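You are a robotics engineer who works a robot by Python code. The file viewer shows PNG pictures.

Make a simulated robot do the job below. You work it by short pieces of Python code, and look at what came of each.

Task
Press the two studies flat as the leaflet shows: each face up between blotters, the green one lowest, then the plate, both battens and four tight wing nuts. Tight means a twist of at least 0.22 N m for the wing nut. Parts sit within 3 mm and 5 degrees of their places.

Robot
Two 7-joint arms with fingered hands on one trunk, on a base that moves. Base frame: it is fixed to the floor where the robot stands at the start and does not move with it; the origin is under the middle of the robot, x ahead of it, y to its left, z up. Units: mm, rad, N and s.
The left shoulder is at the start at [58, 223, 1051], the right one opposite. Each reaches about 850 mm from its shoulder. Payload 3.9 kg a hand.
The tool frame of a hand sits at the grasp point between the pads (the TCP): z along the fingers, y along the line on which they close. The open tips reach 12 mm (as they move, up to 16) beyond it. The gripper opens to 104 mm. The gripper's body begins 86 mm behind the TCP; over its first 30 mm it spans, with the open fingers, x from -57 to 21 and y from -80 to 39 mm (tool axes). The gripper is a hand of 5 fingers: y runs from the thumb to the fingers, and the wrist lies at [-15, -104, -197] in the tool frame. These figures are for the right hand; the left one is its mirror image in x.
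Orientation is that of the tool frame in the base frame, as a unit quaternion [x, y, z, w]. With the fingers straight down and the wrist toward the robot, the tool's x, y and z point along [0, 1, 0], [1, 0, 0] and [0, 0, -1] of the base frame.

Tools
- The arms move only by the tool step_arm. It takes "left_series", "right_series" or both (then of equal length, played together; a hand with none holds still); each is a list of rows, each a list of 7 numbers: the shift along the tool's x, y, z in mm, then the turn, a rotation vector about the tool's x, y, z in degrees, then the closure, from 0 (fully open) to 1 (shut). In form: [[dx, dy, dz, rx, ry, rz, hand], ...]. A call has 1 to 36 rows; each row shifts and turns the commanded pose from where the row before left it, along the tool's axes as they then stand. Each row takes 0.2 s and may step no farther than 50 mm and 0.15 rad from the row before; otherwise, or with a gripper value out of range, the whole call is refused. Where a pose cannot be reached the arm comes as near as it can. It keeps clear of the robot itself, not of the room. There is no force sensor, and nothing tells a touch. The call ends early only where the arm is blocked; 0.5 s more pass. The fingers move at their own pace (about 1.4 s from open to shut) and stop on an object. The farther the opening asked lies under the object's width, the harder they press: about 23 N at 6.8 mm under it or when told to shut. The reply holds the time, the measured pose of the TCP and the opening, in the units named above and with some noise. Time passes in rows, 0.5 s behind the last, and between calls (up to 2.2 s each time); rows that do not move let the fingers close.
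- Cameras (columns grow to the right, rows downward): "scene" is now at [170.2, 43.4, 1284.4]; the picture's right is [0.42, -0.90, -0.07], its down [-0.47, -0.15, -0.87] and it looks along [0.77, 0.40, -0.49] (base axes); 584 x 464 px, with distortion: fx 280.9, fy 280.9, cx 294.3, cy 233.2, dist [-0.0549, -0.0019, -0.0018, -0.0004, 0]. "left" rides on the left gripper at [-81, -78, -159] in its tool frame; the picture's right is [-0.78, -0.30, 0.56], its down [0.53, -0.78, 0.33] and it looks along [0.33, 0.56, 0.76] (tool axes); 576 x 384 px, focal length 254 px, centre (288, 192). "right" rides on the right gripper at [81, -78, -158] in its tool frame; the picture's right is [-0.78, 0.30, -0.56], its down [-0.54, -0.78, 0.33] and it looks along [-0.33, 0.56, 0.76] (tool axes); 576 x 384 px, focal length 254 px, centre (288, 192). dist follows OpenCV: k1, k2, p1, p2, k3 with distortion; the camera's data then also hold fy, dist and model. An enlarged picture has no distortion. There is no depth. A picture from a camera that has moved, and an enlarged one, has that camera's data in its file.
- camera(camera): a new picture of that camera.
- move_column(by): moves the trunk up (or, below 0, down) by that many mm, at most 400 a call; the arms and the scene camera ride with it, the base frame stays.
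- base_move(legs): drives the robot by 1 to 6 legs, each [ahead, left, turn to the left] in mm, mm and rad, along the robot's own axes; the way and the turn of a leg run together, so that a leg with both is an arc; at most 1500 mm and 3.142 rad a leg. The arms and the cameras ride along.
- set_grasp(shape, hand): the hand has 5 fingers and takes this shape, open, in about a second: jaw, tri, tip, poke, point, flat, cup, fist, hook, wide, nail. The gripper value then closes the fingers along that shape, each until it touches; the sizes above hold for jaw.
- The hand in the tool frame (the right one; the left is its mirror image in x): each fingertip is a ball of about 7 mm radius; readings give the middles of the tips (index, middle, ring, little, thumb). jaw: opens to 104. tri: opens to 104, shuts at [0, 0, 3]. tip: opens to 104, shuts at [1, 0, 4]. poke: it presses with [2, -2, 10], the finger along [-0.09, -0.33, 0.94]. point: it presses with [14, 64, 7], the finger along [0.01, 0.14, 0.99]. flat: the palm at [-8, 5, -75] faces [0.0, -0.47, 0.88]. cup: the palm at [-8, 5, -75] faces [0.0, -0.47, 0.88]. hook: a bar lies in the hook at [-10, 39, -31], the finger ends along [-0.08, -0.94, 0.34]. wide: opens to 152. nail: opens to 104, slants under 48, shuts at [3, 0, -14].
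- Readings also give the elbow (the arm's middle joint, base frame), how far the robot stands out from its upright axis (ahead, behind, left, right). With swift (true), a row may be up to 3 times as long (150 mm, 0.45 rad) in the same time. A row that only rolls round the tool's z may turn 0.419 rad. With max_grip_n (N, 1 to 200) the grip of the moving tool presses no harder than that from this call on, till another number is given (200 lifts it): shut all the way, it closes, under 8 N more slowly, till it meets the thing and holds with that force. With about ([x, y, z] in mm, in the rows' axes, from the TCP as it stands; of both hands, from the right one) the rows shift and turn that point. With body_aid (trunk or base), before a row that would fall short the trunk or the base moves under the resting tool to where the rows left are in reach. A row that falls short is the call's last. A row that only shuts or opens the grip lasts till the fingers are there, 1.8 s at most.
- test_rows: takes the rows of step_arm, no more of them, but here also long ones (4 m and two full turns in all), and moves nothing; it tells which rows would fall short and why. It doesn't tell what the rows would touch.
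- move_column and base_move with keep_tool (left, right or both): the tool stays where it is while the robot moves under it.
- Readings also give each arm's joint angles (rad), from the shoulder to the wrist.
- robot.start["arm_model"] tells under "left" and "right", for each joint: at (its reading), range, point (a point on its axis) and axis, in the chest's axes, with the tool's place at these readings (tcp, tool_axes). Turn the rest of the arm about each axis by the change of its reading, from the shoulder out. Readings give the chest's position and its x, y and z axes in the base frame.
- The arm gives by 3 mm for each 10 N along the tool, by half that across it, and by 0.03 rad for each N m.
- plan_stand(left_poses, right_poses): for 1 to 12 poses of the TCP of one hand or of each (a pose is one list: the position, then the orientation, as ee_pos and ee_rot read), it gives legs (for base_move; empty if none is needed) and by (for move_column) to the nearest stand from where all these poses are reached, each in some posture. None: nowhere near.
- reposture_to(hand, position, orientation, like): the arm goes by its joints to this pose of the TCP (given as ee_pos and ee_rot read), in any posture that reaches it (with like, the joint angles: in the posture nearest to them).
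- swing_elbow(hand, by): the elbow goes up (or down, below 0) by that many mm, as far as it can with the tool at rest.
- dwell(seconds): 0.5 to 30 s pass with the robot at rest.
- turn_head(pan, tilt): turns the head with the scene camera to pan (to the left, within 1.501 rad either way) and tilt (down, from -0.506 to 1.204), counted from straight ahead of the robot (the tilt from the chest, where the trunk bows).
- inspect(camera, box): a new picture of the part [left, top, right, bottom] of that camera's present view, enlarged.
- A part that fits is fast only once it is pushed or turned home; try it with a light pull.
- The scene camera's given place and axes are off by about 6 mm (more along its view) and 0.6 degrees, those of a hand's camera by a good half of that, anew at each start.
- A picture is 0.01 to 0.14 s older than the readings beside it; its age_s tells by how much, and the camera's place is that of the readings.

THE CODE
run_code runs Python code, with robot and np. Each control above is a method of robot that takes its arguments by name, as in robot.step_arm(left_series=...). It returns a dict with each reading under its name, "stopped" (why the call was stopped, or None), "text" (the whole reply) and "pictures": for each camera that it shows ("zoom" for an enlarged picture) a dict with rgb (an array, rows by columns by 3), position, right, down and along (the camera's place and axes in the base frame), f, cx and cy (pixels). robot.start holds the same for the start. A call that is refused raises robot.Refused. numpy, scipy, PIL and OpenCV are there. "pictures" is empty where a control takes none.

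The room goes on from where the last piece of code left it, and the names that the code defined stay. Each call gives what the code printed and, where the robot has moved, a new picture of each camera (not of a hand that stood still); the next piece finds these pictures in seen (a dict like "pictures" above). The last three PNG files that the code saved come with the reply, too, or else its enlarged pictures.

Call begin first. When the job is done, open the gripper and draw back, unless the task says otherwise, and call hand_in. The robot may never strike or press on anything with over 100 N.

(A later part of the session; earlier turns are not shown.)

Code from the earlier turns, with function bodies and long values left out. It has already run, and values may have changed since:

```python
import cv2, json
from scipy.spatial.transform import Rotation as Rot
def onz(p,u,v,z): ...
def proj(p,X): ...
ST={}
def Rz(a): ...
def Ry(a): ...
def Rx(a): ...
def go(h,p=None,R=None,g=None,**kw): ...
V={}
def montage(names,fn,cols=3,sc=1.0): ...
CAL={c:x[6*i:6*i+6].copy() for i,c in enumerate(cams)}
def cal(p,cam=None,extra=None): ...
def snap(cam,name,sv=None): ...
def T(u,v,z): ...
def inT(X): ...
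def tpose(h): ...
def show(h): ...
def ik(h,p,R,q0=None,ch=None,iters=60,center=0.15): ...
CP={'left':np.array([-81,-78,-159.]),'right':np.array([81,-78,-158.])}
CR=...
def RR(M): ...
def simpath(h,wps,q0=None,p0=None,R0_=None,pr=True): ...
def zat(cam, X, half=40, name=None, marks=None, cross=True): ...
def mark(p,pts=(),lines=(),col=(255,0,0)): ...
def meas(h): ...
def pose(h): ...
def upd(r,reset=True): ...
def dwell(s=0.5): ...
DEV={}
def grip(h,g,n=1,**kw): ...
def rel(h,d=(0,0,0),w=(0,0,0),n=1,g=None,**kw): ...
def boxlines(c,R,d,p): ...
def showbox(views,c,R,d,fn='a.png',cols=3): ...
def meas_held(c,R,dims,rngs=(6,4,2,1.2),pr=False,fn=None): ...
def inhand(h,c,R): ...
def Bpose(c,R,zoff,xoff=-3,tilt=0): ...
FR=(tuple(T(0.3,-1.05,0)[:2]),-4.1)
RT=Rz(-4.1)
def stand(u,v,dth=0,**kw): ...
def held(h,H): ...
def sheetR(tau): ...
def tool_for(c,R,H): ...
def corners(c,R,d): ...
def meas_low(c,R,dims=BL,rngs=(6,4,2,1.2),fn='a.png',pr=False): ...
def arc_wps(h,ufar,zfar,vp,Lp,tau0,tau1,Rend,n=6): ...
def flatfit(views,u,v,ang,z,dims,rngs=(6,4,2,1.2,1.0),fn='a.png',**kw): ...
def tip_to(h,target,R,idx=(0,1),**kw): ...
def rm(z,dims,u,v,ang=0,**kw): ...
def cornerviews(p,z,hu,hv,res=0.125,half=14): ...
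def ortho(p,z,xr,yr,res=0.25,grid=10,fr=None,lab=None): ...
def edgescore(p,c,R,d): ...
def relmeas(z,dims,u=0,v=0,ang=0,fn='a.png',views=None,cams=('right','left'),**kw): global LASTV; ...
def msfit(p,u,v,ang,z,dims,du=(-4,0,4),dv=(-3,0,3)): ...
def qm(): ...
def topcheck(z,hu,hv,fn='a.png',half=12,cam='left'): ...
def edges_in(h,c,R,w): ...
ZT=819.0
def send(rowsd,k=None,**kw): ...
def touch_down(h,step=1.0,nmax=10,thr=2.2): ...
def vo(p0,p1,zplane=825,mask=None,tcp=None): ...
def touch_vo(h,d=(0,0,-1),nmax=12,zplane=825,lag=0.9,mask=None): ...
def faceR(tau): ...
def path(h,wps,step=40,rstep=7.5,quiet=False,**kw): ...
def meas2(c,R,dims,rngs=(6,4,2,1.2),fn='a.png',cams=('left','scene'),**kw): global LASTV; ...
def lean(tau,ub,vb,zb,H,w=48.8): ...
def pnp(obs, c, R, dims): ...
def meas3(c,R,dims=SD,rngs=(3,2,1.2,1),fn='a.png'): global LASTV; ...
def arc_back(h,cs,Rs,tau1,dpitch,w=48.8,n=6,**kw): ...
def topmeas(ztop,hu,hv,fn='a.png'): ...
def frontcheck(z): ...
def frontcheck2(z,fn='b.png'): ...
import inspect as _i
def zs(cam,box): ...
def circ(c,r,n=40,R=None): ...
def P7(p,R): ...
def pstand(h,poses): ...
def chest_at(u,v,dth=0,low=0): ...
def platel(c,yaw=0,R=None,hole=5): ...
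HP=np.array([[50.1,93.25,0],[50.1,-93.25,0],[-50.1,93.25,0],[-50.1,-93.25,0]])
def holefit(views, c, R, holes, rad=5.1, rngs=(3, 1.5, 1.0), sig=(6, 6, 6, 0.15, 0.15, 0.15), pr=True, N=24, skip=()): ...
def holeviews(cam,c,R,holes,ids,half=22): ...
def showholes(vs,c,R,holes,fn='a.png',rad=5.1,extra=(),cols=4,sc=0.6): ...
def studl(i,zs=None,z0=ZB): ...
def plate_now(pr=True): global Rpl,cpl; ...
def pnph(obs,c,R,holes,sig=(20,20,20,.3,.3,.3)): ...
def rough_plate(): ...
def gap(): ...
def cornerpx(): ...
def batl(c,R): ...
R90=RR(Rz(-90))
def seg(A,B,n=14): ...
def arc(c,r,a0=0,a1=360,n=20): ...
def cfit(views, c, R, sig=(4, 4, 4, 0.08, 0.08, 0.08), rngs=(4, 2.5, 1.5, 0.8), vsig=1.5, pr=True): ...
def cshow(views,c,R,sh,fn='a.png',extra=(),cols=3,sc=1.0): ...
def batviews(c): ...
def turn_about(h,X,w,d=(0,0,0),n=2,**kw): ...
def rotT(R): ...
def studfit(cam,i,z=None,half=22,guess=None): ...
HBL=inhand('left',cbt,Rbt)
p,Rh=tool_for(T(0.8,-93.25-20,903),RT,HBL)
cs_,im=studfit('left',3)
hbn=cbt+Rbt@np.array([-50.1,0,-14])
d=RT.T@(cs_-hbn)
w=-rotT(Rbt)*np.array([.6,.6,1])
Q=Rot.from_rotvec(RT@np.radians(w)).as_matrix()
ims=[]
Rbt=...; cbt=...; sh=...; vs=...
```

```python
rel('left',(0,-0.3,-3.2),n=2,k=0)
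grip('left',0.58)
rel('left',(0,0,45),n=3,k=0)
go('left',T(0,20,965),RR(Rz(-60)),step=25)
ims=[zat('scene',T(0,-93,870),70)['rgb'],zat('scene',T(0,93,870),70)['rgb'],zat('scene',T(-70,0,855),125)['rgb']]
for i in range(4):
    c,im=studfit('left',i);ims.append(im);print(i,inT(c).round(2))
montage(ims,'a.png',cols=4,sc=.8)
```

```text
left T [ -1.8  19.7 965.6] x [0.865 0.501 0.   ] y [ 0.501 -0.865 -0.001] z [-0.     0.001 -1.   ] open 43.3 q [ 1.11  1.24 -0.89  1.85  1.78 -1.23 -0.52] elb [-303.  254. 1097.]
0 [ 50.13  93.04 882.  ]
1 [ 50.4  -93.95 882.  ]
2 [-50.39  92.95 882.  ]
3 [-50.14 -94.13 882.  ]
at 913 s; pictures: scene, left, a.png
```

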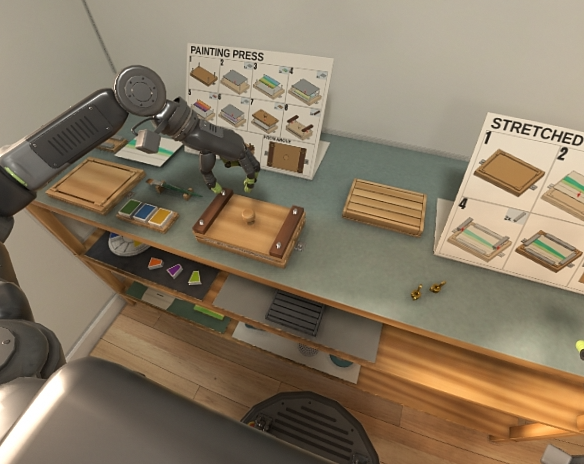

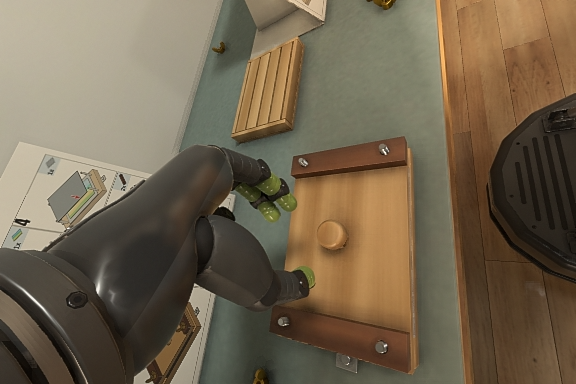

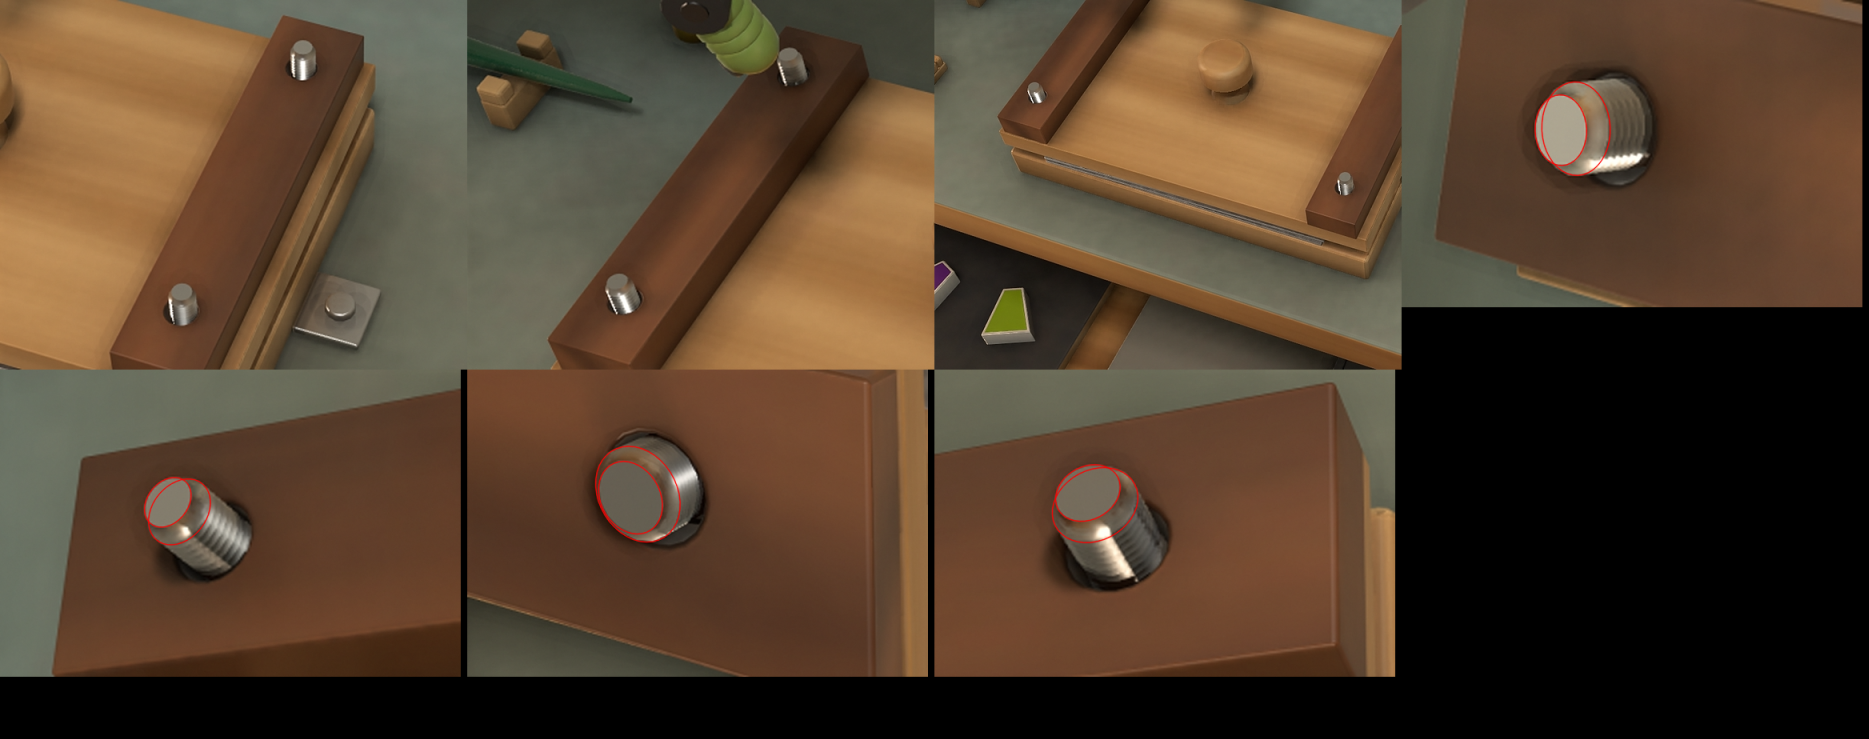

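```python
p=V['n4_l2'];print(inT(p['position']))
cN=onz(p,254,213,ZT+11.5);print('nut4',inT(cN))
cur=[arc([0,0,0],4.25,n=24),arc([0,0,0],8.2,40,140,8),arc([0,0,0],8.2,220,320,8)]
cN,_,_=cfit([(p,cur,0)],cN,RT,sig=(2,2,.01,1e-4,1e-4,1e-4),rngs=(1,.6))
a=onz(p,310,72,ZT+22);b=onz(p,115,230,ZT+22);d=inT(b)-inT(a);yaw=np.degrees(np.arctan2(d[1],d[0]));print(inT(a),inT(b),yaw)
Rn=RT@Rz(yaw)
def rect(p,c,Rn,y0,xr=(-24,24),zr=(-3,26),res=0.05):
    xs=np.arange(xr[0],xr[1],res);zs=np.arange(zr[1],zr[0],-res);X,Zz=np.meshgrid(xs,zs)
    P=np.stack([X.ravel(),np.full(X.size,y0),Zz.ravel()],1)@Rn.T+c;uv=proj(p,P).astype(np.float32)
    im=cv2.remap(p['rgb'],uv[:,0].reshape(X.shape),uv[:,1].reshape(X.shape),cv2.INTER_CUBIC);im=np.clip(255*(im/255.)**.6,0,255).astype(np.uint8)
    for x in range(xr[0],xr[1],2):
        k=int((x-xr[0])/res);cv2.line(im,(k,0),(k,10),(255,255,0),1);cv2.putText(im,str(x),(k,22),0,.35,(255,255,0),1)
    for z in range(0,zr[1],2):
        k=int((zr[1]-z)/res);cv2.line(im,(0,k),(im.shape[1],k),(200,200,200) if z%10 else (0,255,255),1);cv2.putText(im,str(z),(2,k-2),0,.35,(255,255,0),1)
    return im
montage([rect(p,cN-[0,0,11.5],Rn,1.65),mark(p,lines=[L@RT.T+cN for L,_ in cur]+[circ(cN-[0,0,11.5],8.5)])],'a.png',cols=2)
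```

```text
[ 258.809 -267.187 1075.447]
nut4 [ 389.835 -502.225  830.5  ]
c [ 389.84 -502.07  830.5 ] rot [-0.  0.  0.] shifts [] 
  res [(0, 0, 24, 24), (0, 1, 7, 8), (0, 2, 8, 8)]
[ 372.086 -506.012  841.   ] [ 403.372 -502.772  841.   ] 5.911756133183152
at 913 s; pictures: a.png
```

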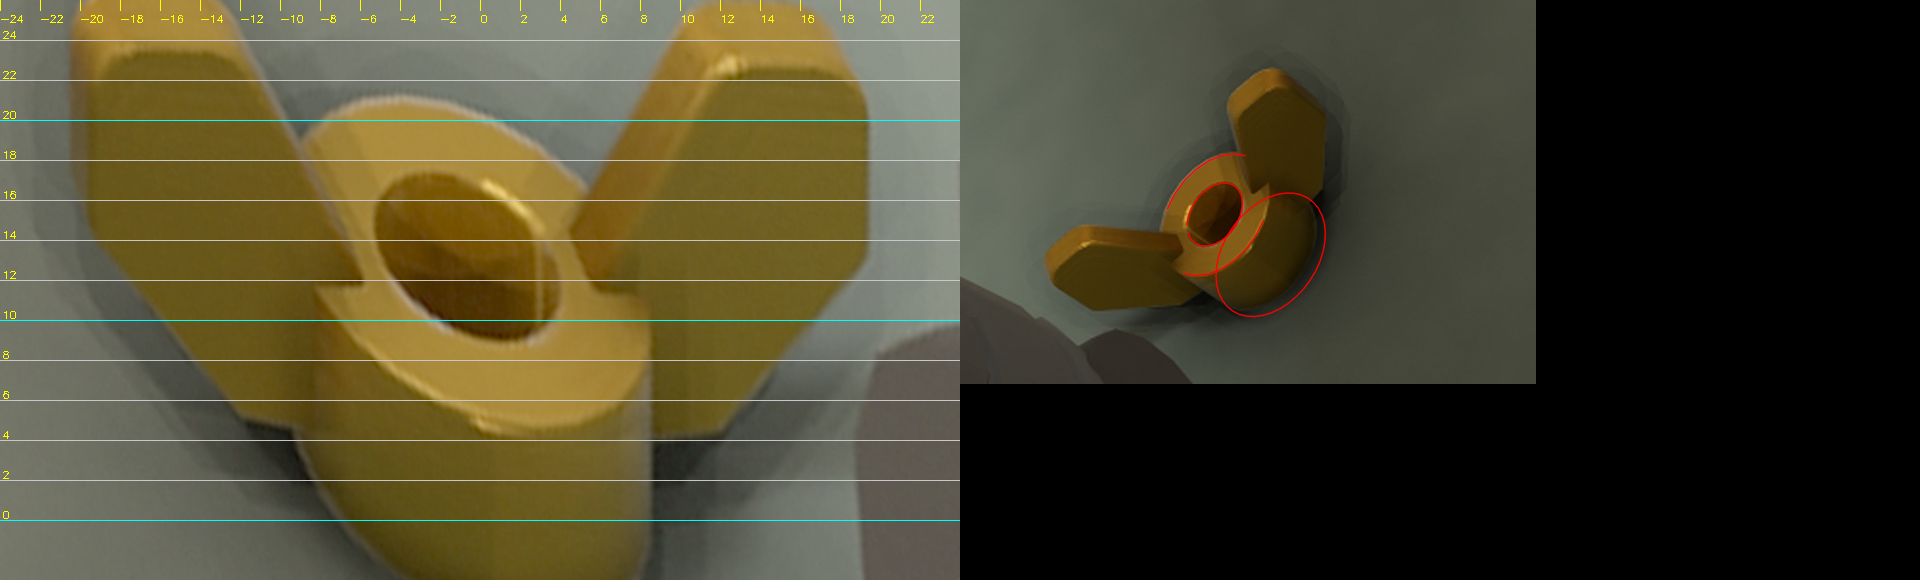

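```python
WP=np.array([(6,0),(12.3,11.5),(17.8,11.5),(19.5,9.3),(19.5,2.2),(12,-6.7),(8.3,-7)]);WT=1.65;HH=11.
def nut_inside(P,e=0.25):
    r=np.hypot(P[...,0],P[...,1]);m=(r<8.5-e)&(r>4.25+e)&(P[...,2]<-e)&(P[...,2]>-HH+e)
    w=np.abs(P[...,1])<WT-e;x=np.abs(P[...,0]);z=P[...,2]
    for A,B in zip(WP,np.roll(WP,-1,0)):
        d=(B-A)/np.linalg.norm(B-A);w&=((x-A[0])*d[1]-(z-A[1])*d[0])>e
    return m|w
def nutcurves(c,R,o,occ=None):
    cur=[arc([0,0,0],4.25,n=24),arc([0,0,0],8.4,20,160,12),arc([0,0,0],8.4,200,340,12),arc([0,0,-HH],8.4,n=24)]
    ol=(o-c)@R
    for sx in(1,-1):
        for sy in(1,-1):
            for k in(0,1,3,4):
                A,B=WP[k],WP[k+1];A,B=A+(B-A)*.15,A+(B-A)*.85;cur.append(seg([sx*A[0],sy*WT,A[1]],[sx*B[0],sy*WT,B[1]],max(3,int(np.linalg.norm(B-A)/1.5))))
    a=np.arctan2(ol[1],ol[0])
    for s in(1,-1):
        e=8.5*np.array([np.cos(a+s*np.pi/2),np.sin(a+s*np.pi/2),0]);cur.append(seg(e+[0,0,-1.5],e+[0,0,-HH+1.5],5))
    out=[]
    for L,D in cur:
        d=ol-L;d/=np.linalg.norm(d,axis=1)[:,None];vis=~nut_inside(L[:,None]+d[:,None]*np.arange(.4,40,.3)[None,:,None]).any(1)
        if occ is not None: vis&=~occ(L@R.T+c,o)
        if vis.sum()>2: out.append((L[vis],D[vis]))
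    return out
def yellow(im):
    f=im.astype(float)+4;return (f[...,2]/f[...,0]<0.42)&(f[...,1]/f[...,0]<0.86)&(f[...,1]/f[...,0]>0.55)
def nutfit(pics,c,R,sig=(3,3,1,.02,.02,.2),rngs=(2.5,1.5,.8,.5),occ=None,pr=True,fn=None):
    for rr in (rngs[:2],rngs[2:]):
        vs=[(p,nutcurves(c,R,p['position'],occ),g) for p,g in pics]
        c,R,sh=cfit(vs,c,R,sig=sig,rngs=rr,pr=False)
    if pr: print('nut',inT(c).round(2),'axis',(RT.T@R[:,2]).round(3),'yaw %.1f'%nyaw(R),[(RT.T@s).round(1) for s in sh[1:]])
    ims=[mark(p,lines=[L@R.T+c+sh[g] for L,_ in cur]) for p,cur,g in vs]
    return c,R,ims
def nyaw(R): x=RT.T@R[:,0];return np.degrees(np.arctan2(x[1],x[0]))
go('left',T(0,-150,965),RR(Rz(-60)),step=30,quiet=True)
go('left',T(20,-400,900),RR(Rz(-80)),step=30)
a=zat('left',T(-28,-403,830),60);b=zat('scene',T(-28,-403,830),55)
montage([ortho(a,830,(-80,25),(-455,-350),.2,5,FR,lab=10),ortho(b,830,(-80,25),(-455,-350),.2,5,FR,lab=10)],'a.png',cols=2)
```

```text
left T [  20.7 -401.2  901.4] x [ 0.985  0.172 -0.001] y [ 0.172 -0.985 -0.   ] z [-0.001 -0.    -1.   ] open 43.3 q [ 1.28  0.14 -1.24  1.44  1.32 -1.15 -0.21] elb [-104.  -26. 1043.]
at 917 s; pictures: scene, left, a.png
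```

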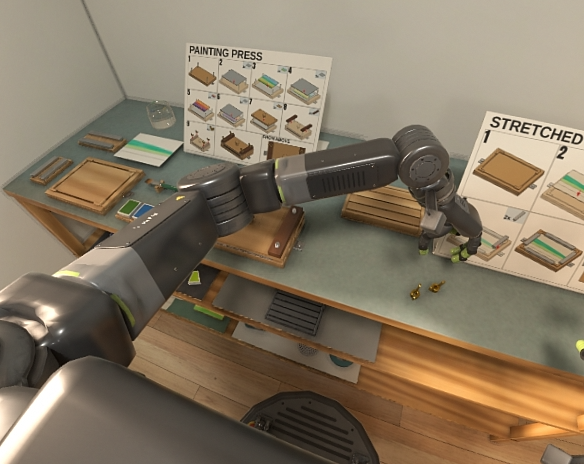

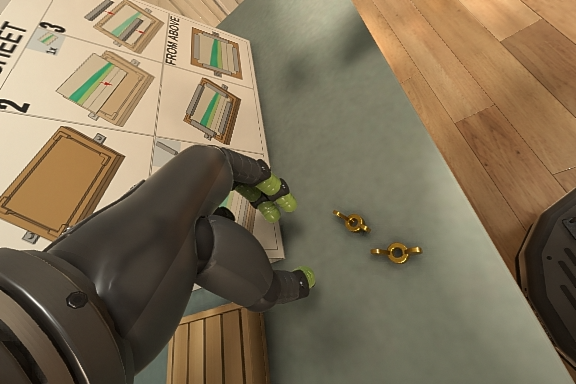

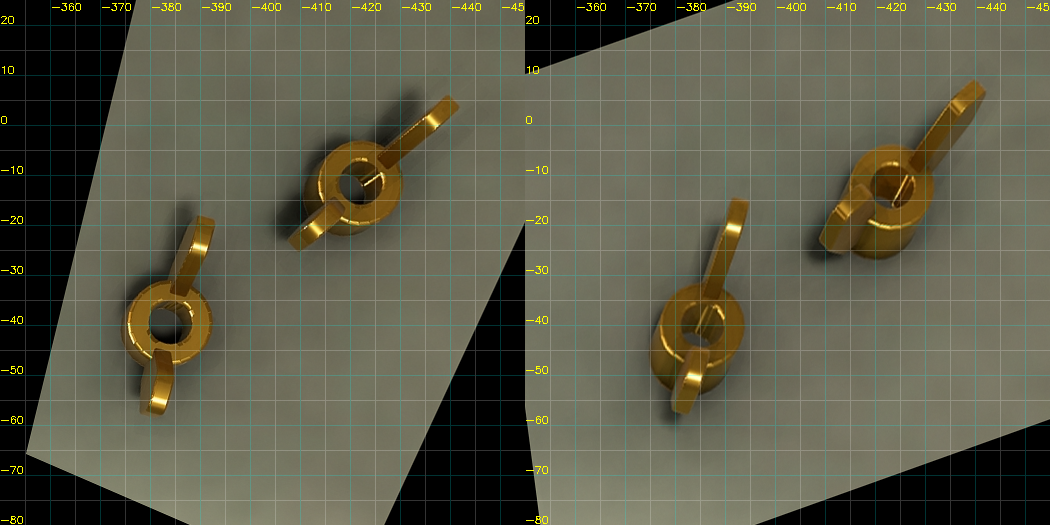

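```python
N={}
ims=[]
for k,(u,v,y) in {1:(-39.5,-384,-14),2:(-11.5,-422,-48)}.items():
    X=T(u,v,830);c,R,im=nutfit([(zat('left',X,32),0),(zat('scene',X,32),1)],X,RT@Rz(y),sig=(2,2,2,.005,.005,.1));N[k]=(c,R);ims+=im
montage(ims,'a.png',cols=2)
Rg=RR(Rz(nyaw(N[2][1])-90))
simpath('left',[(T(-11.5,-422,880),RR(Rz(-110))),(T(-11.5,-422,870),Rg),(T(-11.5,-422,832),Rg)])
```

```text
nut [ -39.55 -383.73  831.03] axis [-0.001  0.002  1.   ] yaw -14.8 [array([-0.6, -0.7, -0.1])]
nut [ -11.57 -421.92  830.27] axis [-0.003  0.001  1.   ] yaw -47.5 [array([-0.1, -0. , -0.2])]
[ -12. -422.  880.] err 0.0 mg 0.42 [ 1.29  0.02 -1.27  1.23  1.62 -1.26 -0.84] wr [  38. -329. 1077.] el [-108.  -66. 1043.]
[ -12. -422.  870.] err 0.0 mg 0.25 [ 1.35 -0.15 -1.32  0.87  1.82 -1.51 -1.43] wr [  76. -363. 1067.] el [-109. -122. 1064.]
[ -12. -422.  832.] err 0.0 mg 0.23 [ 1.3  -0.17 -1.35  0.81  1.79 -1.47 -1.49] wr [  76. -363. 1029.] el [-115. -128. 1047.]
at 917 s; pictures: a.png
```

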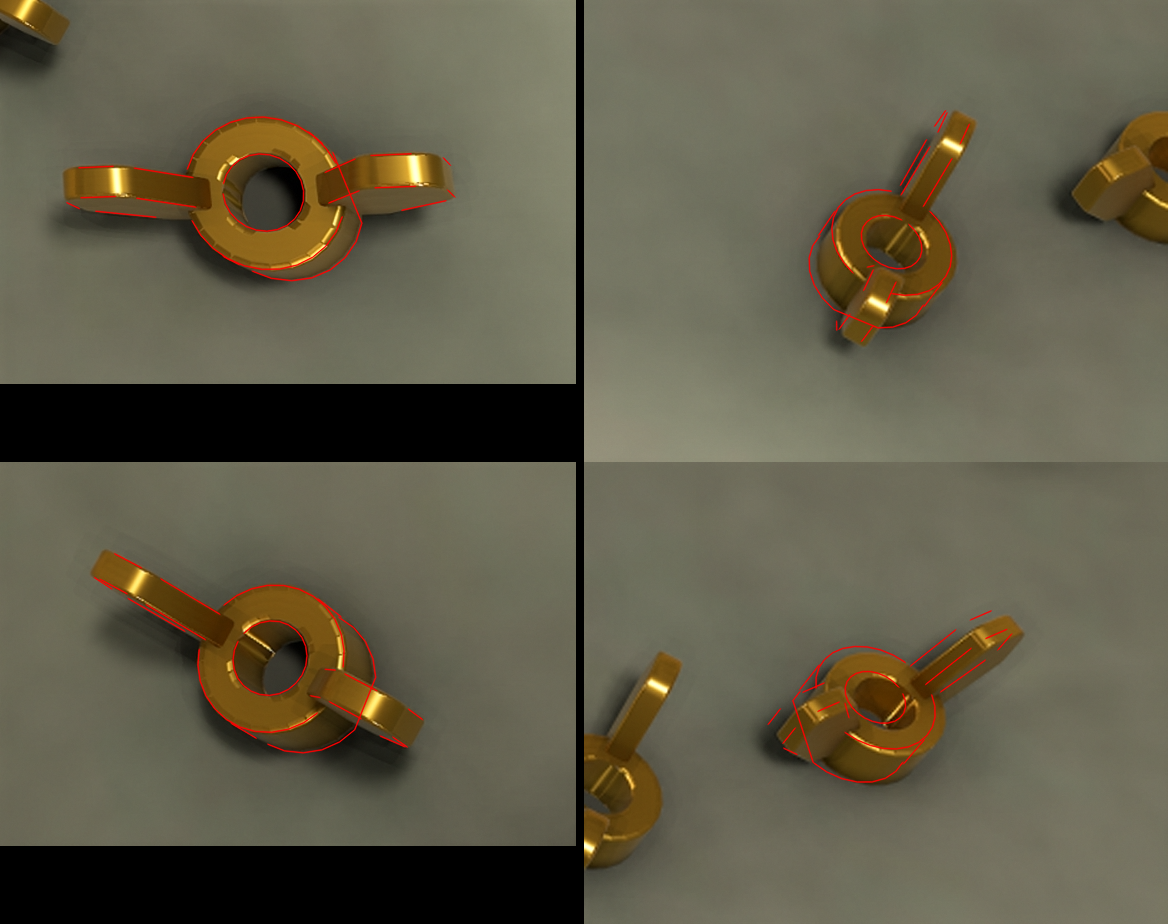

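```python
src=_i.getsource(cfit).replace("vsig=1.5,pr=True):","vsig=1.5,pr=True,sh0=None):").replace("    def st(x,g=0)","    if sh0 is not None: x[6:]=np.concatenate([np.zeros(0)]+list(sh0[1:]))\n    def st(x,g=0)")
exec(src)
def nutfit(pics,c,R,sig=(3,3,1,.02,.02,.2),rngs=(3,1.8,1,.6),occ=None,pr=True,sh=None,vsig=2.5):
    for rr in (rngs[:2],rngs[2:]):
        vs=[(p,nutcurves(c,R,p['position'],occ),g) for p,g in pics]
        c,R,sh=cfit(vs,c,R,sig=sig,rngs=rr,pr=False,sh0=sh,vsig=vsig)
    if pr: print('nut',inT(c).round(2),'axis',(RT.T@R[:,2]).round(3),'yaw %.1f'%nyaw(R),[(RT.T@s).round(1) for s in sh[1:]])
    global LSH;LSH=sh
    ims=[mark(p,lines=[L@R.T+c+sh[g] for L,_ in cur]) for p,cur,g in vs]
    return c,R,ims
qm=np.array([1.33,0.83,-1.16,1.98,1.43,-1.18,0.05])
for (su,sv,dth,low) in[(-440,-90,0,130),(-440,-200,0,130),(-480,-200,0,130),(-440,-300,0,130),(-480,-90,0,60),(-500,-150,0,200),(-520,-250,-20,130)]:
    ch=chest_at(su,sv,dth,low);out=[]
    for i in range(4):
        X=T(*HP[i][:2],890);q0,_,_,_=ik('left',X,RR(Rz(-60)),qm,ch);rg=[]
        for sgn in(1,-1):
            q=q0.copy();y=-60
            while abs(y+60)<260:
                q1,err,mg,_=ik('left',X,RR(Rz(y+sgn*10)),q,ch,iters=15)
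                if err>1 or mg<0.12: break
                q=q1;y+=sgn*10
            rg.append(y)
        out.append(rg)
    print((su,sv,dth,low),out)
```

```text
(-440, -90, 0, 130) [[40, -150], [80, -160], [-20, -230], [60, -200]]
(-440, -200, 0, 130) [[50, -140], [50, -160], [40, -160], [10, -240]]
(-480, -200, 0, 130) [[60, -130], [60, -150], [40, -150], [30, -190]]
(-440, -300, 0, 130) [[70, -120], [50, -150], [60, -130], [-20, -200]]
(-480, -90, 0, 60) [[50, -140], [50, -130], [30, -220], [20, -190]]
(-500, -150, 0, 200) [[70, -120], [80, -140], [40, -140], [80, -170]]
(-520, -250, -20, 130) [[70, -120], [40, -150], [70, -150], [20, -170]]
at 917 s; pictures: none, as the robot has not moved
```

```python
go('left',T(-11,-330,930),RR(Rz(-90)),0.69,step=25,quiet=True)
stand(-441,-440,0)
upd(robot.turn_head(pan=0.1,tilt=0.9),False)
cN,RN=N[2]
def graspN(cN,RN,flip=-90,dz=0):
    Rg=RR(Rz(nyaw(RN)+flip));p=cN-Rg[:,1]*1.3;p[2]=cN[2]+dz;return p,Rg
p,Rg=graspN(cN,RN,dz=40)
go('left',p,Rg,step=20,rstep=7)
cN,RN,ims=nutfit([(zat('left',cN,40),0),(zat('scene',cN,40),1)],cN,RN,sig=(2,2,1.5,.003,.003,.05))
montage(ims,'a.png',cols=2);print(ST['left_fingertips'])
```

```text
base [644.3, 194.9, -0.068] chest [630.3, 194.2, 1148.6]
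T stand [-443.  -434.8    0. ]
left T [ -12.1 -422.1  867.4] x [ 0.672 -0.74  -0.001] y [-0.74  -0.672  0.002] z [-0.002 -0.001 -1.   ] open 31.1 q [ 1.23  0.29 -1.18  1.33  1.78 -1.63 -1.42] elb [-122. -133. 1030.]
nut [ -11.17 -421.51  828.55] axis [-0.003  0.001  1.   ] yaw -47.6 [array([-0.4, -1.9, -0.7])]
[[-8.0, 23.7, 3.7], [9.0, 23.1, 4.1], [25.5, -7.1, -54.9], [36.4, -7.8, -62.2], [0.2, -23.7, 3.8]]
at 924 s; pictures: scene, right, left, a.png
```

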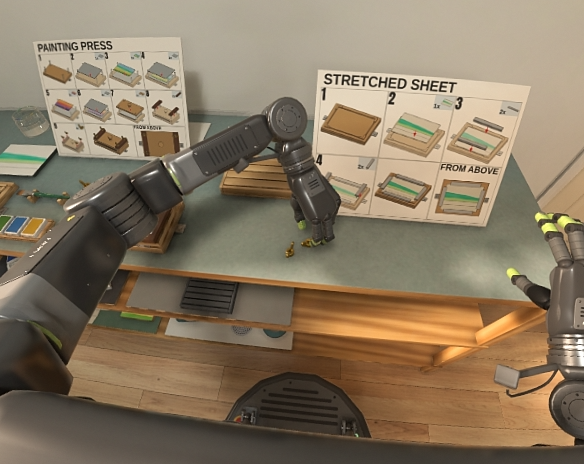

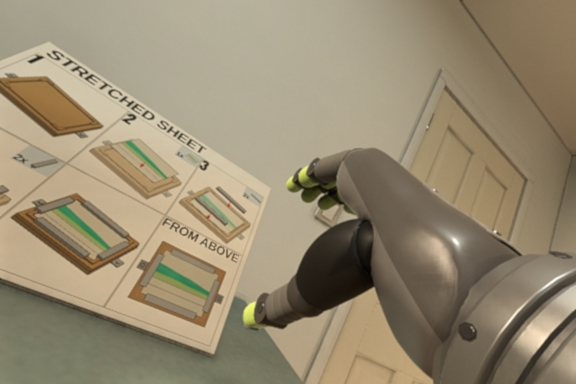

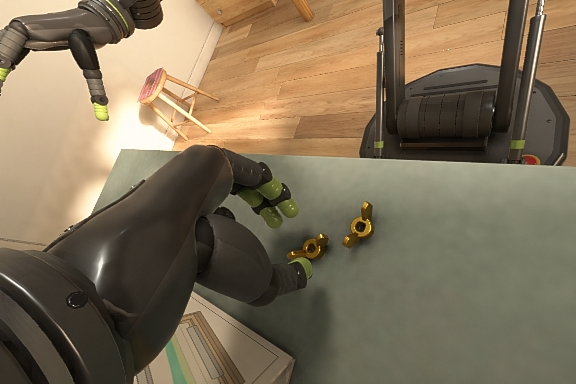

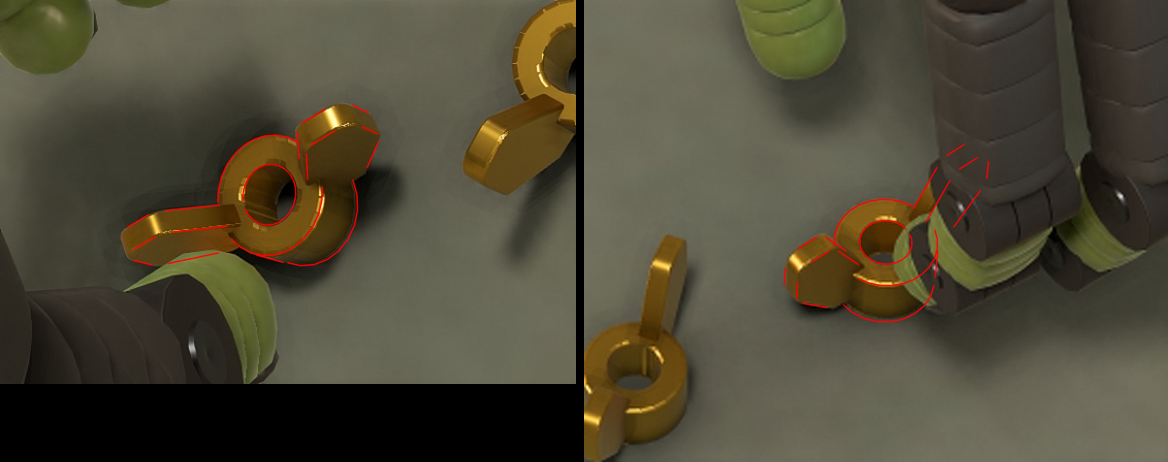

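```python
for i in range(3):
    r=robot.camera(camera='left');p=cal(r['pictures']['left'],'left');pm,Rm=meas('left')
    Cm=np.stack([p['right'],p['down'],p['along']],1)
    print([k for k in r if k!='pictures'][:6],(Rm.T@(p['position']-pm)).round(2),Rot.from_matrix(Rm.T@Cm).as_rotvec().round(4))
    rel('left',(0,0,-7),n=2,k=0)
show('left')
```

```text
['stopped', 'text', 'taken'] [ -84.61  -80.81 -159.28] [-0.671 -0.666 -2.503]
['stopped', 'text', 'taken'] [ -84.09  -79.88 -157.26] [-0.668 -0.665 -2.502]
['stopped', 'text', 'taken'] [ -83.06  -79.08 -159.26] [-0.666 -0.668 -2.502]
left T [ -12.1 -422.1  846.4] x [ 0.672 -0.74  -0.001] y [-0.74  -0.672  0.002] z [-0.002 -0.001 -1.   ] open 31.1 q [ 1.2   0.28 -1.19  1.29  1.75 -1.62 -1.45] elb [-124. -139. 1021.]
at 926 s; pictures: scene, left
```

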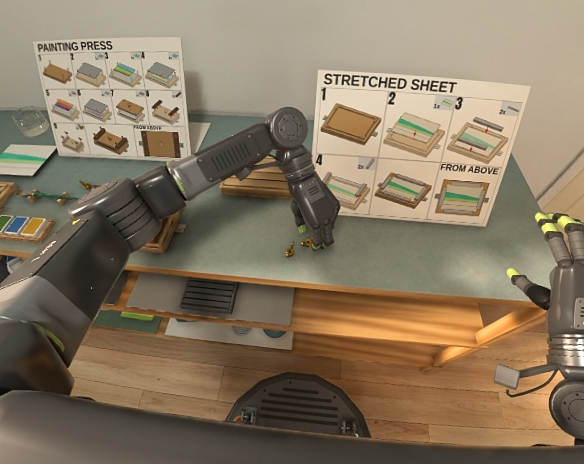

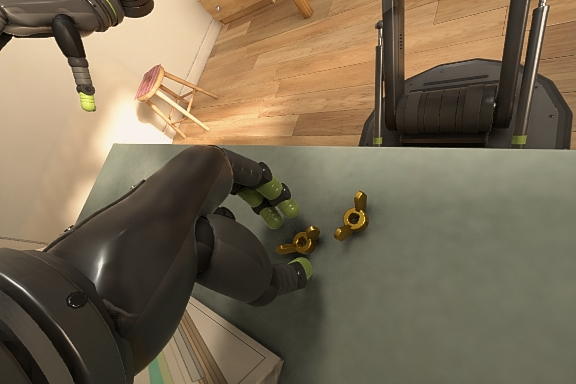

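```python
a=snap('left','l0');b=zat('left',cN,40)
print(a['along'],b['along'],a['position'],b['position'],b['f'],b['cx'],b['cy'])
print(CP['left'],Rot.from_matrix(CR['left']).as_rotvec(),CAL['left'])
CPc=CP['left']+CR['left']@CAL['left'][:3];CRc=CR['left']@Rot.from_rotvec(CAL['left'][3:]*1e-3).as_matrix();print(CPc,Rot.from_matrix(CRc).as_rotvec())
```

```text
[-0.23  -0.602 -0.764] [-0.23  -0.602 -0.764] [1088.002  292.584 1008.253] [1088.002  292.584 1008.253] 1457.7 202.0 -108.9
[ -81.  -78. -159.] [-0.672 -0.672 -2.507] [ 2.366  0.356 -1.956 -2.508  4.455  4.654]
[ -83.3    -80.064 -159.056] [-0.668 -0.665 -2.505]
at 926 s; pictures: 1759_zoom.png
```

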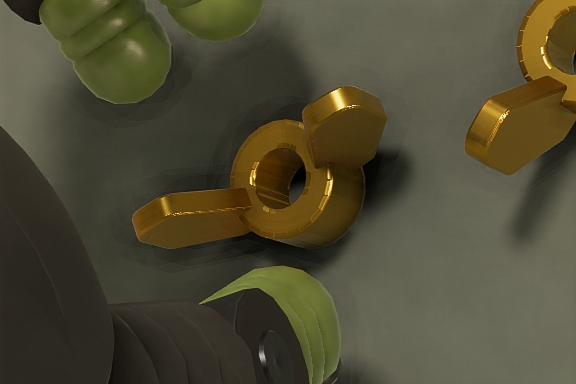

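```python
CPc=np.array([-83.5,-80.0,-158.9]);CRc=Rot.from_rotvec([-0.668,-0.6657,-2.5035]).as_matrix()
def own(p):
    P,R=pose('left');q=dict(p);q['position']=P+R@CPc;q['right'],q['down'],q['along']=(R@CRc).T;return q
def zl(X,half=32): return own(zat('left',X,half))
def tl(X):
    P,R=pose('left');return R.T@(X-P)
def nutL(c,R,half=32,sig=(2,2,2,.003,.003,.05),occ=None,pr=True,**kw):
    c,R,ims=nutfit([(zl(c,half),0)],c,R,sig=sig,occ=occ,pr=False,**kw)
    P,Rh=pose('left')
    if pr: print('nut T',inT(c).round(2),'in tool',tl(c).round(2),'axis(tool)',(Rh.T@R[:,2]).round(3),'rel yaw %.1f'%((nyaw(R)-nyaw(Rh)+90)%180-90))
    return c,R,ims[0]
cN,RN,im=nutL(cN,RN);ims=[im]
p,Rg=graspN(cN,RN,dz=8)
go('left',p,Rg,step=4,k=0)
cN,RN,im=nutL(cN,RN);ims.append(im)
for i in range(3):
    rel('left',(0,0,-1.5),k=0);cN,RN,im=nutL(cN,RN)
ims.append(im);ims.append(zat('scene',cN,40)['rgb']);show('left')
montage(ims,'a.png',cols=2)
```

```text
nut T [ -12.95 -421.22  826.69] in tool [-1.19  0.02 19.73] axis(tool) [-0.002  0.003 -1.   ] rel yaw 0.4
left T [ -12.  -420.3  834.7] x [ 0.678 -0.735 -0.   ] y [-0.735 -0.678 -0.   ] z [-0. -0. -1.] open 31.1 q [ 1.2   0.29 -1.23  1.29  1.76 -1.59 -1.46] elb [-126. -132. 1019.]
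nut T [ -11.92 -421.26  826.49] in tool [0.73 0.56 8.2 ] axis(tool) [-0.001  0.002 -1.   ] rel yaw -0.0
nut T [ -11.54 -422.32  827.61] in tool [1.76 1.01 5.57] axis(tool) [-0.001  0.003 -1.   ] rel yaw 0.0
nut T [ -11.52 -422.15  826.38] in tool [1.65 0.87 5.31] axis(tool) [ 0.     0.003 -1.   ] rel yaw 0.1
nut T [ -11.86 -421.74  826.77] in tool [1.12 0.85 3.41] axis(tool) [ 0.001  0.003 -1.   ] rel yaw 0.0
left T [ -12.  -420.3  830.2] x [ 0.678 -0.735 -0.   ] y [-0.735 -0.678 -0.   ] z [-0. -0. -1.] open 31.1 q [ 1.19  0.29 -1.23  1.29  1.76 -1.58 -1.47] elb [-123. -132. 1017.]
at 929 s; pictures: scene, left, a.png
```

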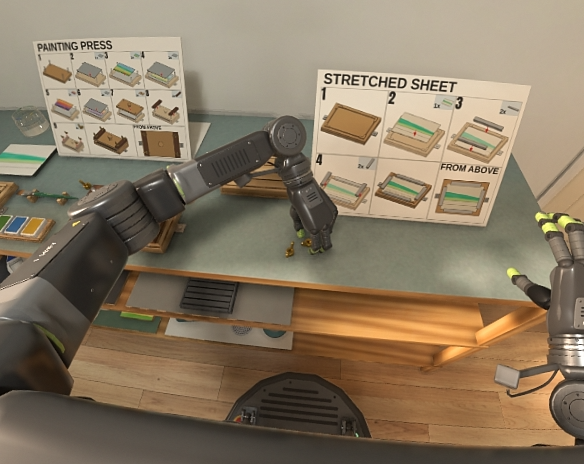

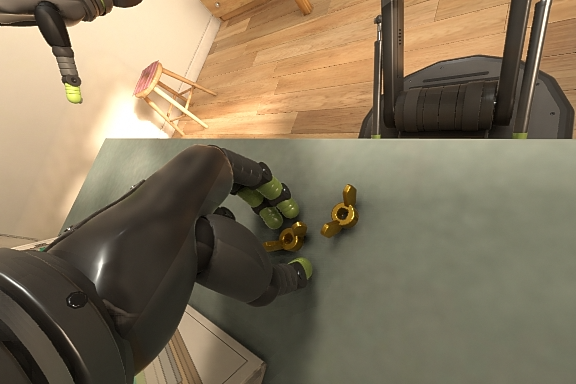

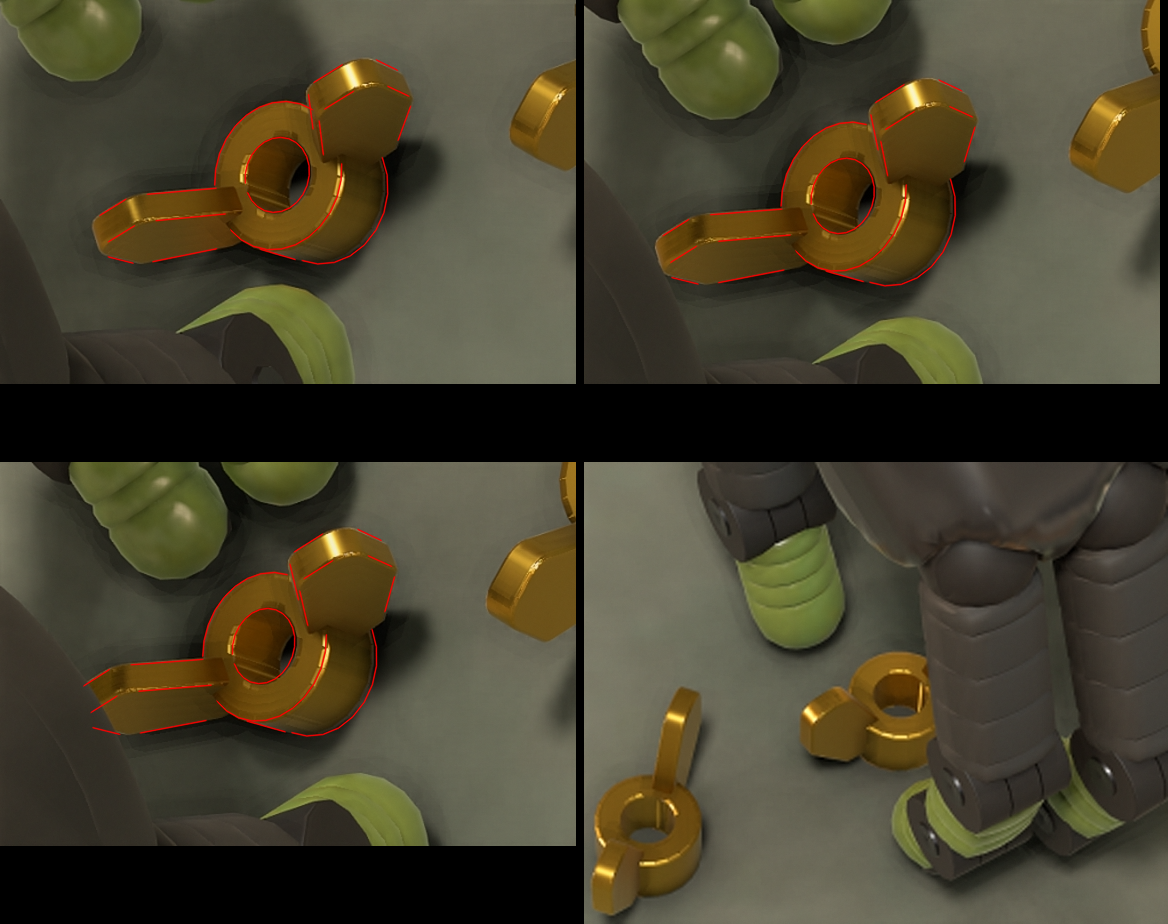

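```python
for i in range(4):
    rel('left',(0,0,-1.0),k=0);cN,RN,im=nutL(cN,RN);print('   ',tpose('left')[0].round(1),DEV['left'][0].round(1),np.array(ST['left_fingertips'])[[0,1,4]].tolist())
    if cN[2]<825.3: break
montage([im,zat('scene',cN,40)['rgb']],'a.png',cols=2)
```

```text
nut T [ -11.73 -421.23  826.14] in tool [0.84 0.41 3.04] axis(tool) [ 0.001  0.003 -1.   ] rel yaw 0.0
    [ -12.  -420.3  829.2] [-0.3  0.2  1.9] [[-8.0, 23.7, 3.7], [9.0, 23.1, 4.1], [0.2, -23.7, 3.8]]
nut T [ -12.24 -421.29  825.13] in tool [0.53 0.82 3.05] axis(tool) [ 0.002  0.003 -1.   ] rel yaw 0.1
    [ -12.  -420.3  828.2] [0.2 0.1 2.8] [[-8.0, 23.7, 3.7], [9.0, 23.1, 4.1], [0.2, -23.7, 3.8]]
at 930 s; pictures: scene, a.png
```

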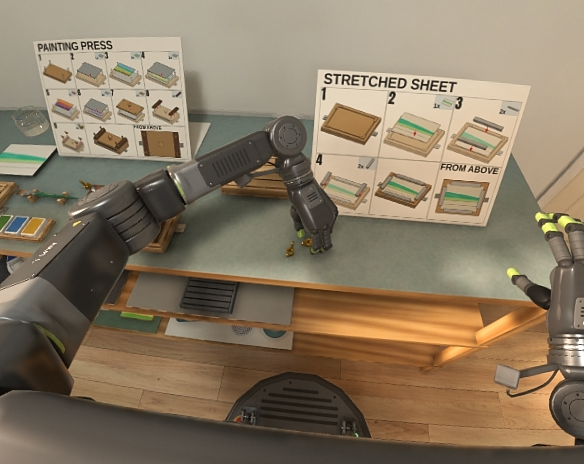

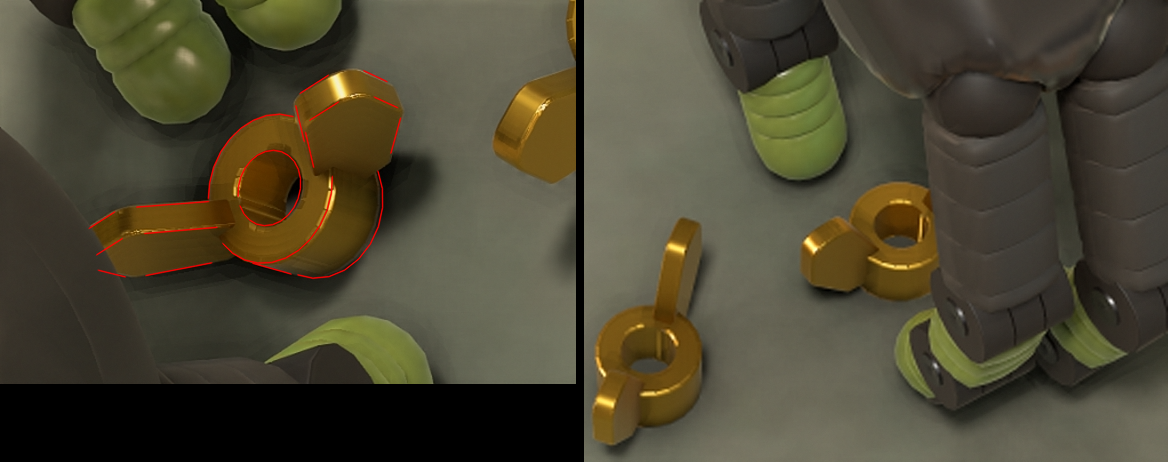

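```python
rel('left',(0.3,0.3,2.6),k=0);cN,RN,im=nutL(cN,RN);ims=[im]
grip('left',0.82);grip('left',0.9);dwell(0.5);print(ST['left_opening'],np.array(ST['left_fingertips'])[[0,1,4]].tolist())
cN,RN,im=nutL(cN,RN,sig=(3,3,2,.1,.1,.2));ims.append(im)
rel('left',(0,0,16),n=3,k=0);print(ST['left_opening'],np.array(ST['left_fingertips'])[[0,1,4]].tolist())
cN,RN,im=nutL(cN+[0,0,16],RN,sig=(3,3,2,.1,.1,.2));ims.append(im)
montage(ims+[zat('scene',cN,40)['rgb']],'a.png',cols=2)
```

```text
nut T [ -12.64 -422.45  827.34] in tool [1.13 2.32 3.45] axis(tool) [ 0.002  0.003 -1.   ] rel yaw 0.1
12.6 [[-8.2, 10.0, 2.8], [9.2, 12.9, 3.2], [0.2, -11.5, 2.5]]
nut T [ -11.98 -422.66  827.11] in tool [1.73 1.98 3.68] axis(tool) [ 0.06   0.044 -0.997] rel yaw -0.7
11.9 [[-8.2, 10.0, 2.8], [9.2, 12.9, 3.2], [-0.1, -11.7, 2.0]]
nut T [ -11.71 -423.21  842.09] in tool [2.32 2.16 4.69] axis(tool) [ 0.033  0.067 -0.997] rel yaw -1.4
at 934 s; pictures: scene, left, a.png
```

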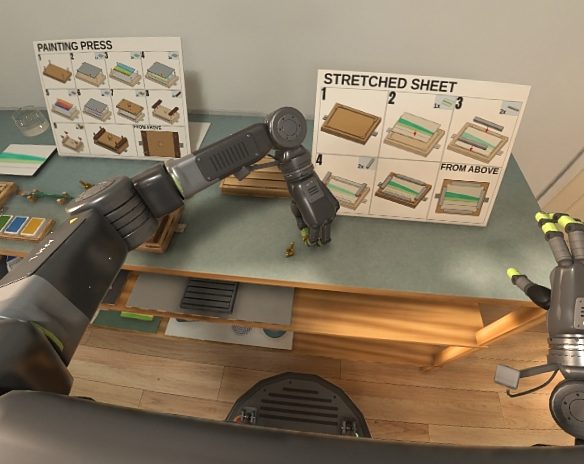

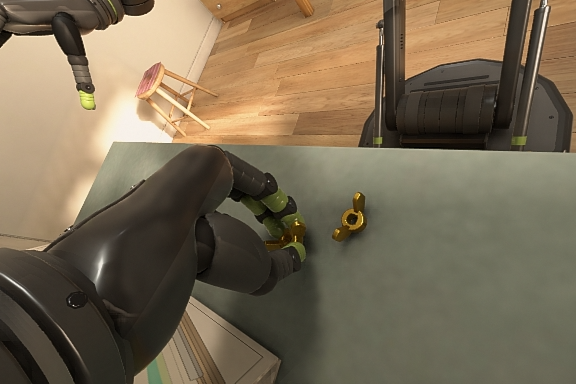

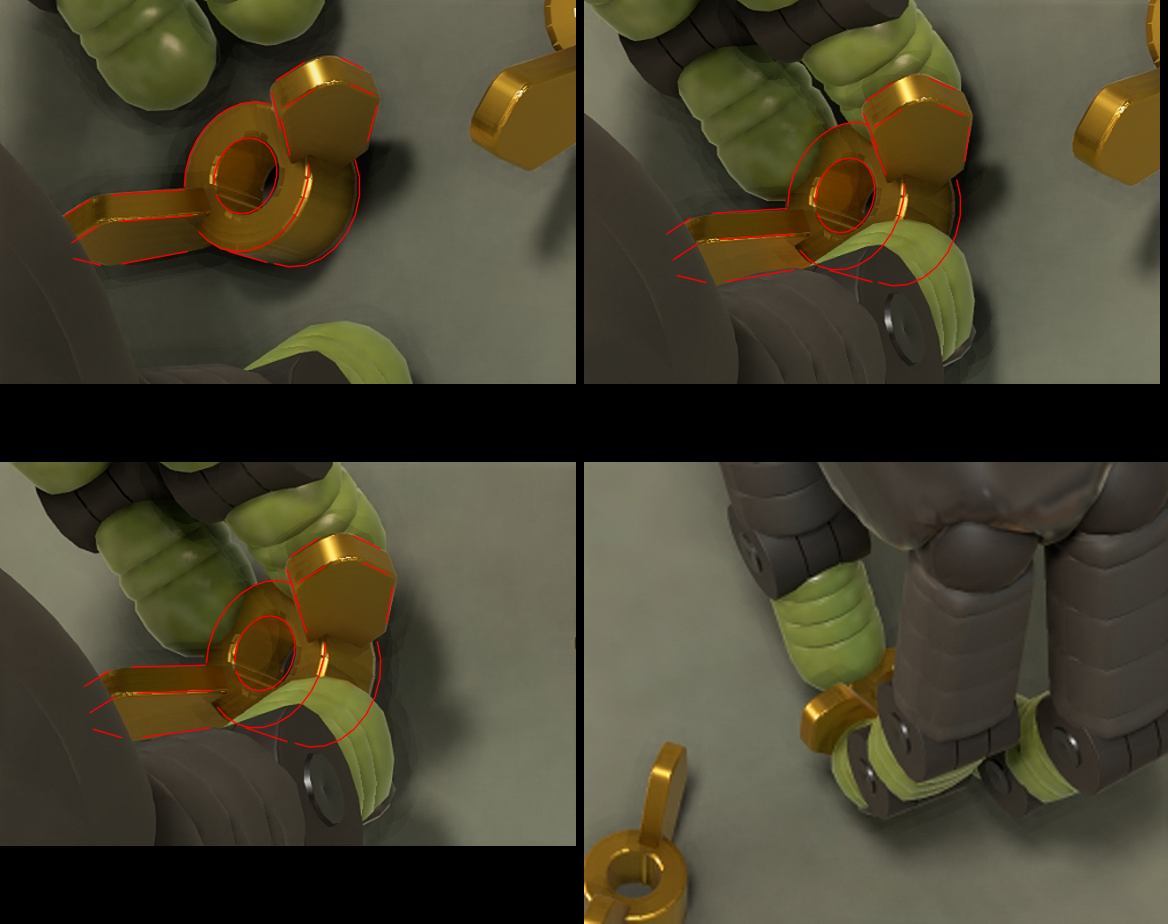

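```python
def occ_by(p,dil=5):
    m=cv2.dilate(cv2.morphologyEx(yellow(p['rgb']).astype(np.uint8),cv2.MORPH_OPEN,np.ones((3,3),np.uint8)),np.ones((2*dil+1,2*dil+1),np.uint8))
    def f(X):
        uv=np.round(proj(p,X)).astype(int);ok=(uv[:,0]>=0)&(uv[:,0]<m.shape[1])&(uv[:,1]>=0)&(uv[:,1]<m.shape[0]);r=np.ones(len(X),bool);r[ok]=m[uv[ok,1],uv[ok,0]]==0;return r
    return f
def nutfit(pics,c,R,sig=(3,3,1,.02,.02,.2),rngs=(3,1.8,1,.6),occ=True,pr=True,sh=None,vsig=2.5):
    for k,rr in enumerate((rngs[:2],rngs[2:])):
        vs=[]
        for p,g in pics:
            f=occ_by(p,14 if k==0 else 4);s=np.zeros(3) if sh is None else sh[g]
            vs.append((p,nutcurves(c+s,R,p['position'],(lambda X,o,f=f:f(X))),g))
        c,R,sh=cfit(vs,c,R,sig=sig,rngs=rr,pr=False,sh0=sh,vsig=vsig)
    if pr: print('nut',inT(c).round(2),'axis',(RT.T@R[:,2]).round(3),'yaw %.1f'%nyaw(R),[(RT.T@s).round(1) for s in sh[1:]])
    global LSH;LSH=sh
    ims=[mark(p,lines=[L@R.T+c+sh[g] for L,_ in cur]) for p,cur,g in vs]
    return c,R,ims
HN=inhand('left',cN,RN)
go('left',T(-12,-410,900),None,step=15,quiet=True)
go('left',T(-30,-370,945),RR(Rz(-60)),step=20,rstep=6)
stand(-440,-200,0)
upd(robot.turn_head(pan=0.3,tilt=0.9),False)
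cN,RN=held('left',HN);cN,RN,im=nutL(cN,RN,sig=(2,2,2,.05,.05,.1));HN=inhand('left',cN,RN)
def place_pose(X,yaw):
    # tool pose that puts the nut's hub top at X, upright, with the hand near the given yaw
    Rh=RR(Rz(yaw));ax=Rh@HN[1][:,2];v=np.cross(ax,[0,0,1.]);Q=Rot.from_rotvec(v/max(np.linalg.norm(v),1e-9)*np.arcsin(np.linalg.norm(v))).as_matrix();Rh=Q@Rh
    return X-Rh@HN[0],Rh
p,Rh=place_pose(T(-50.1+22,-93.25,882+11+3),-60)
go('left',p+[0,0,25],Rh,step=20,quiet=True);go('left',p,Rh,step=8)
cN,RN=held('left',HN);cN,RN,im=nutL(cN,RN,sig=(2,2,2,.05,.05,.1))
montage([im,zat('left',cN,45)['rgb'],zat('scene',cN,45)['rgb']],'a.png')
```

```text
left T [ -30.1 -369.3  945.3] x [0.867 0.499 0.003] y [ 0.499 -0.867  0.001] z [ 0.003  0.001 -1.   ] open 11.0 q [ 1.23  0.74 -1.1   2.08  1.27 -1.24  0.2 ] elb [-178.   -1. 1056.]
base [664.0, 420.1, -0.064] chest [649.7, 420.7, 1148.8]
T stand [-439.4 -208.8    0. ]
nut T [ -24.4  -143.45  941.71] in tool [1.49 0.4  4.6 ] axis(tool) [ 0.02  -0.008 -1.   ] rel yaw -3.6
left T [-30.1 -93.5 900.4] x [0.866 0.499 0.019] y [ 0.499 -0.866 -0.008] z [ 0.012  0.016 -1.   ] open 10.6 q [ 1.1   0.9  -1.1   2.11  1.26 -1.13  0.06] elb [-222.  262. 1042.]
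nut T [-29.04 -92.52 897.08] in tool [ 1.33 -0.27  3.37] axis(tool) [ 0.037 -0.03  -0.999] rel yaw -4.1
at 945 s; pictures: scene, right, left, a.png
```

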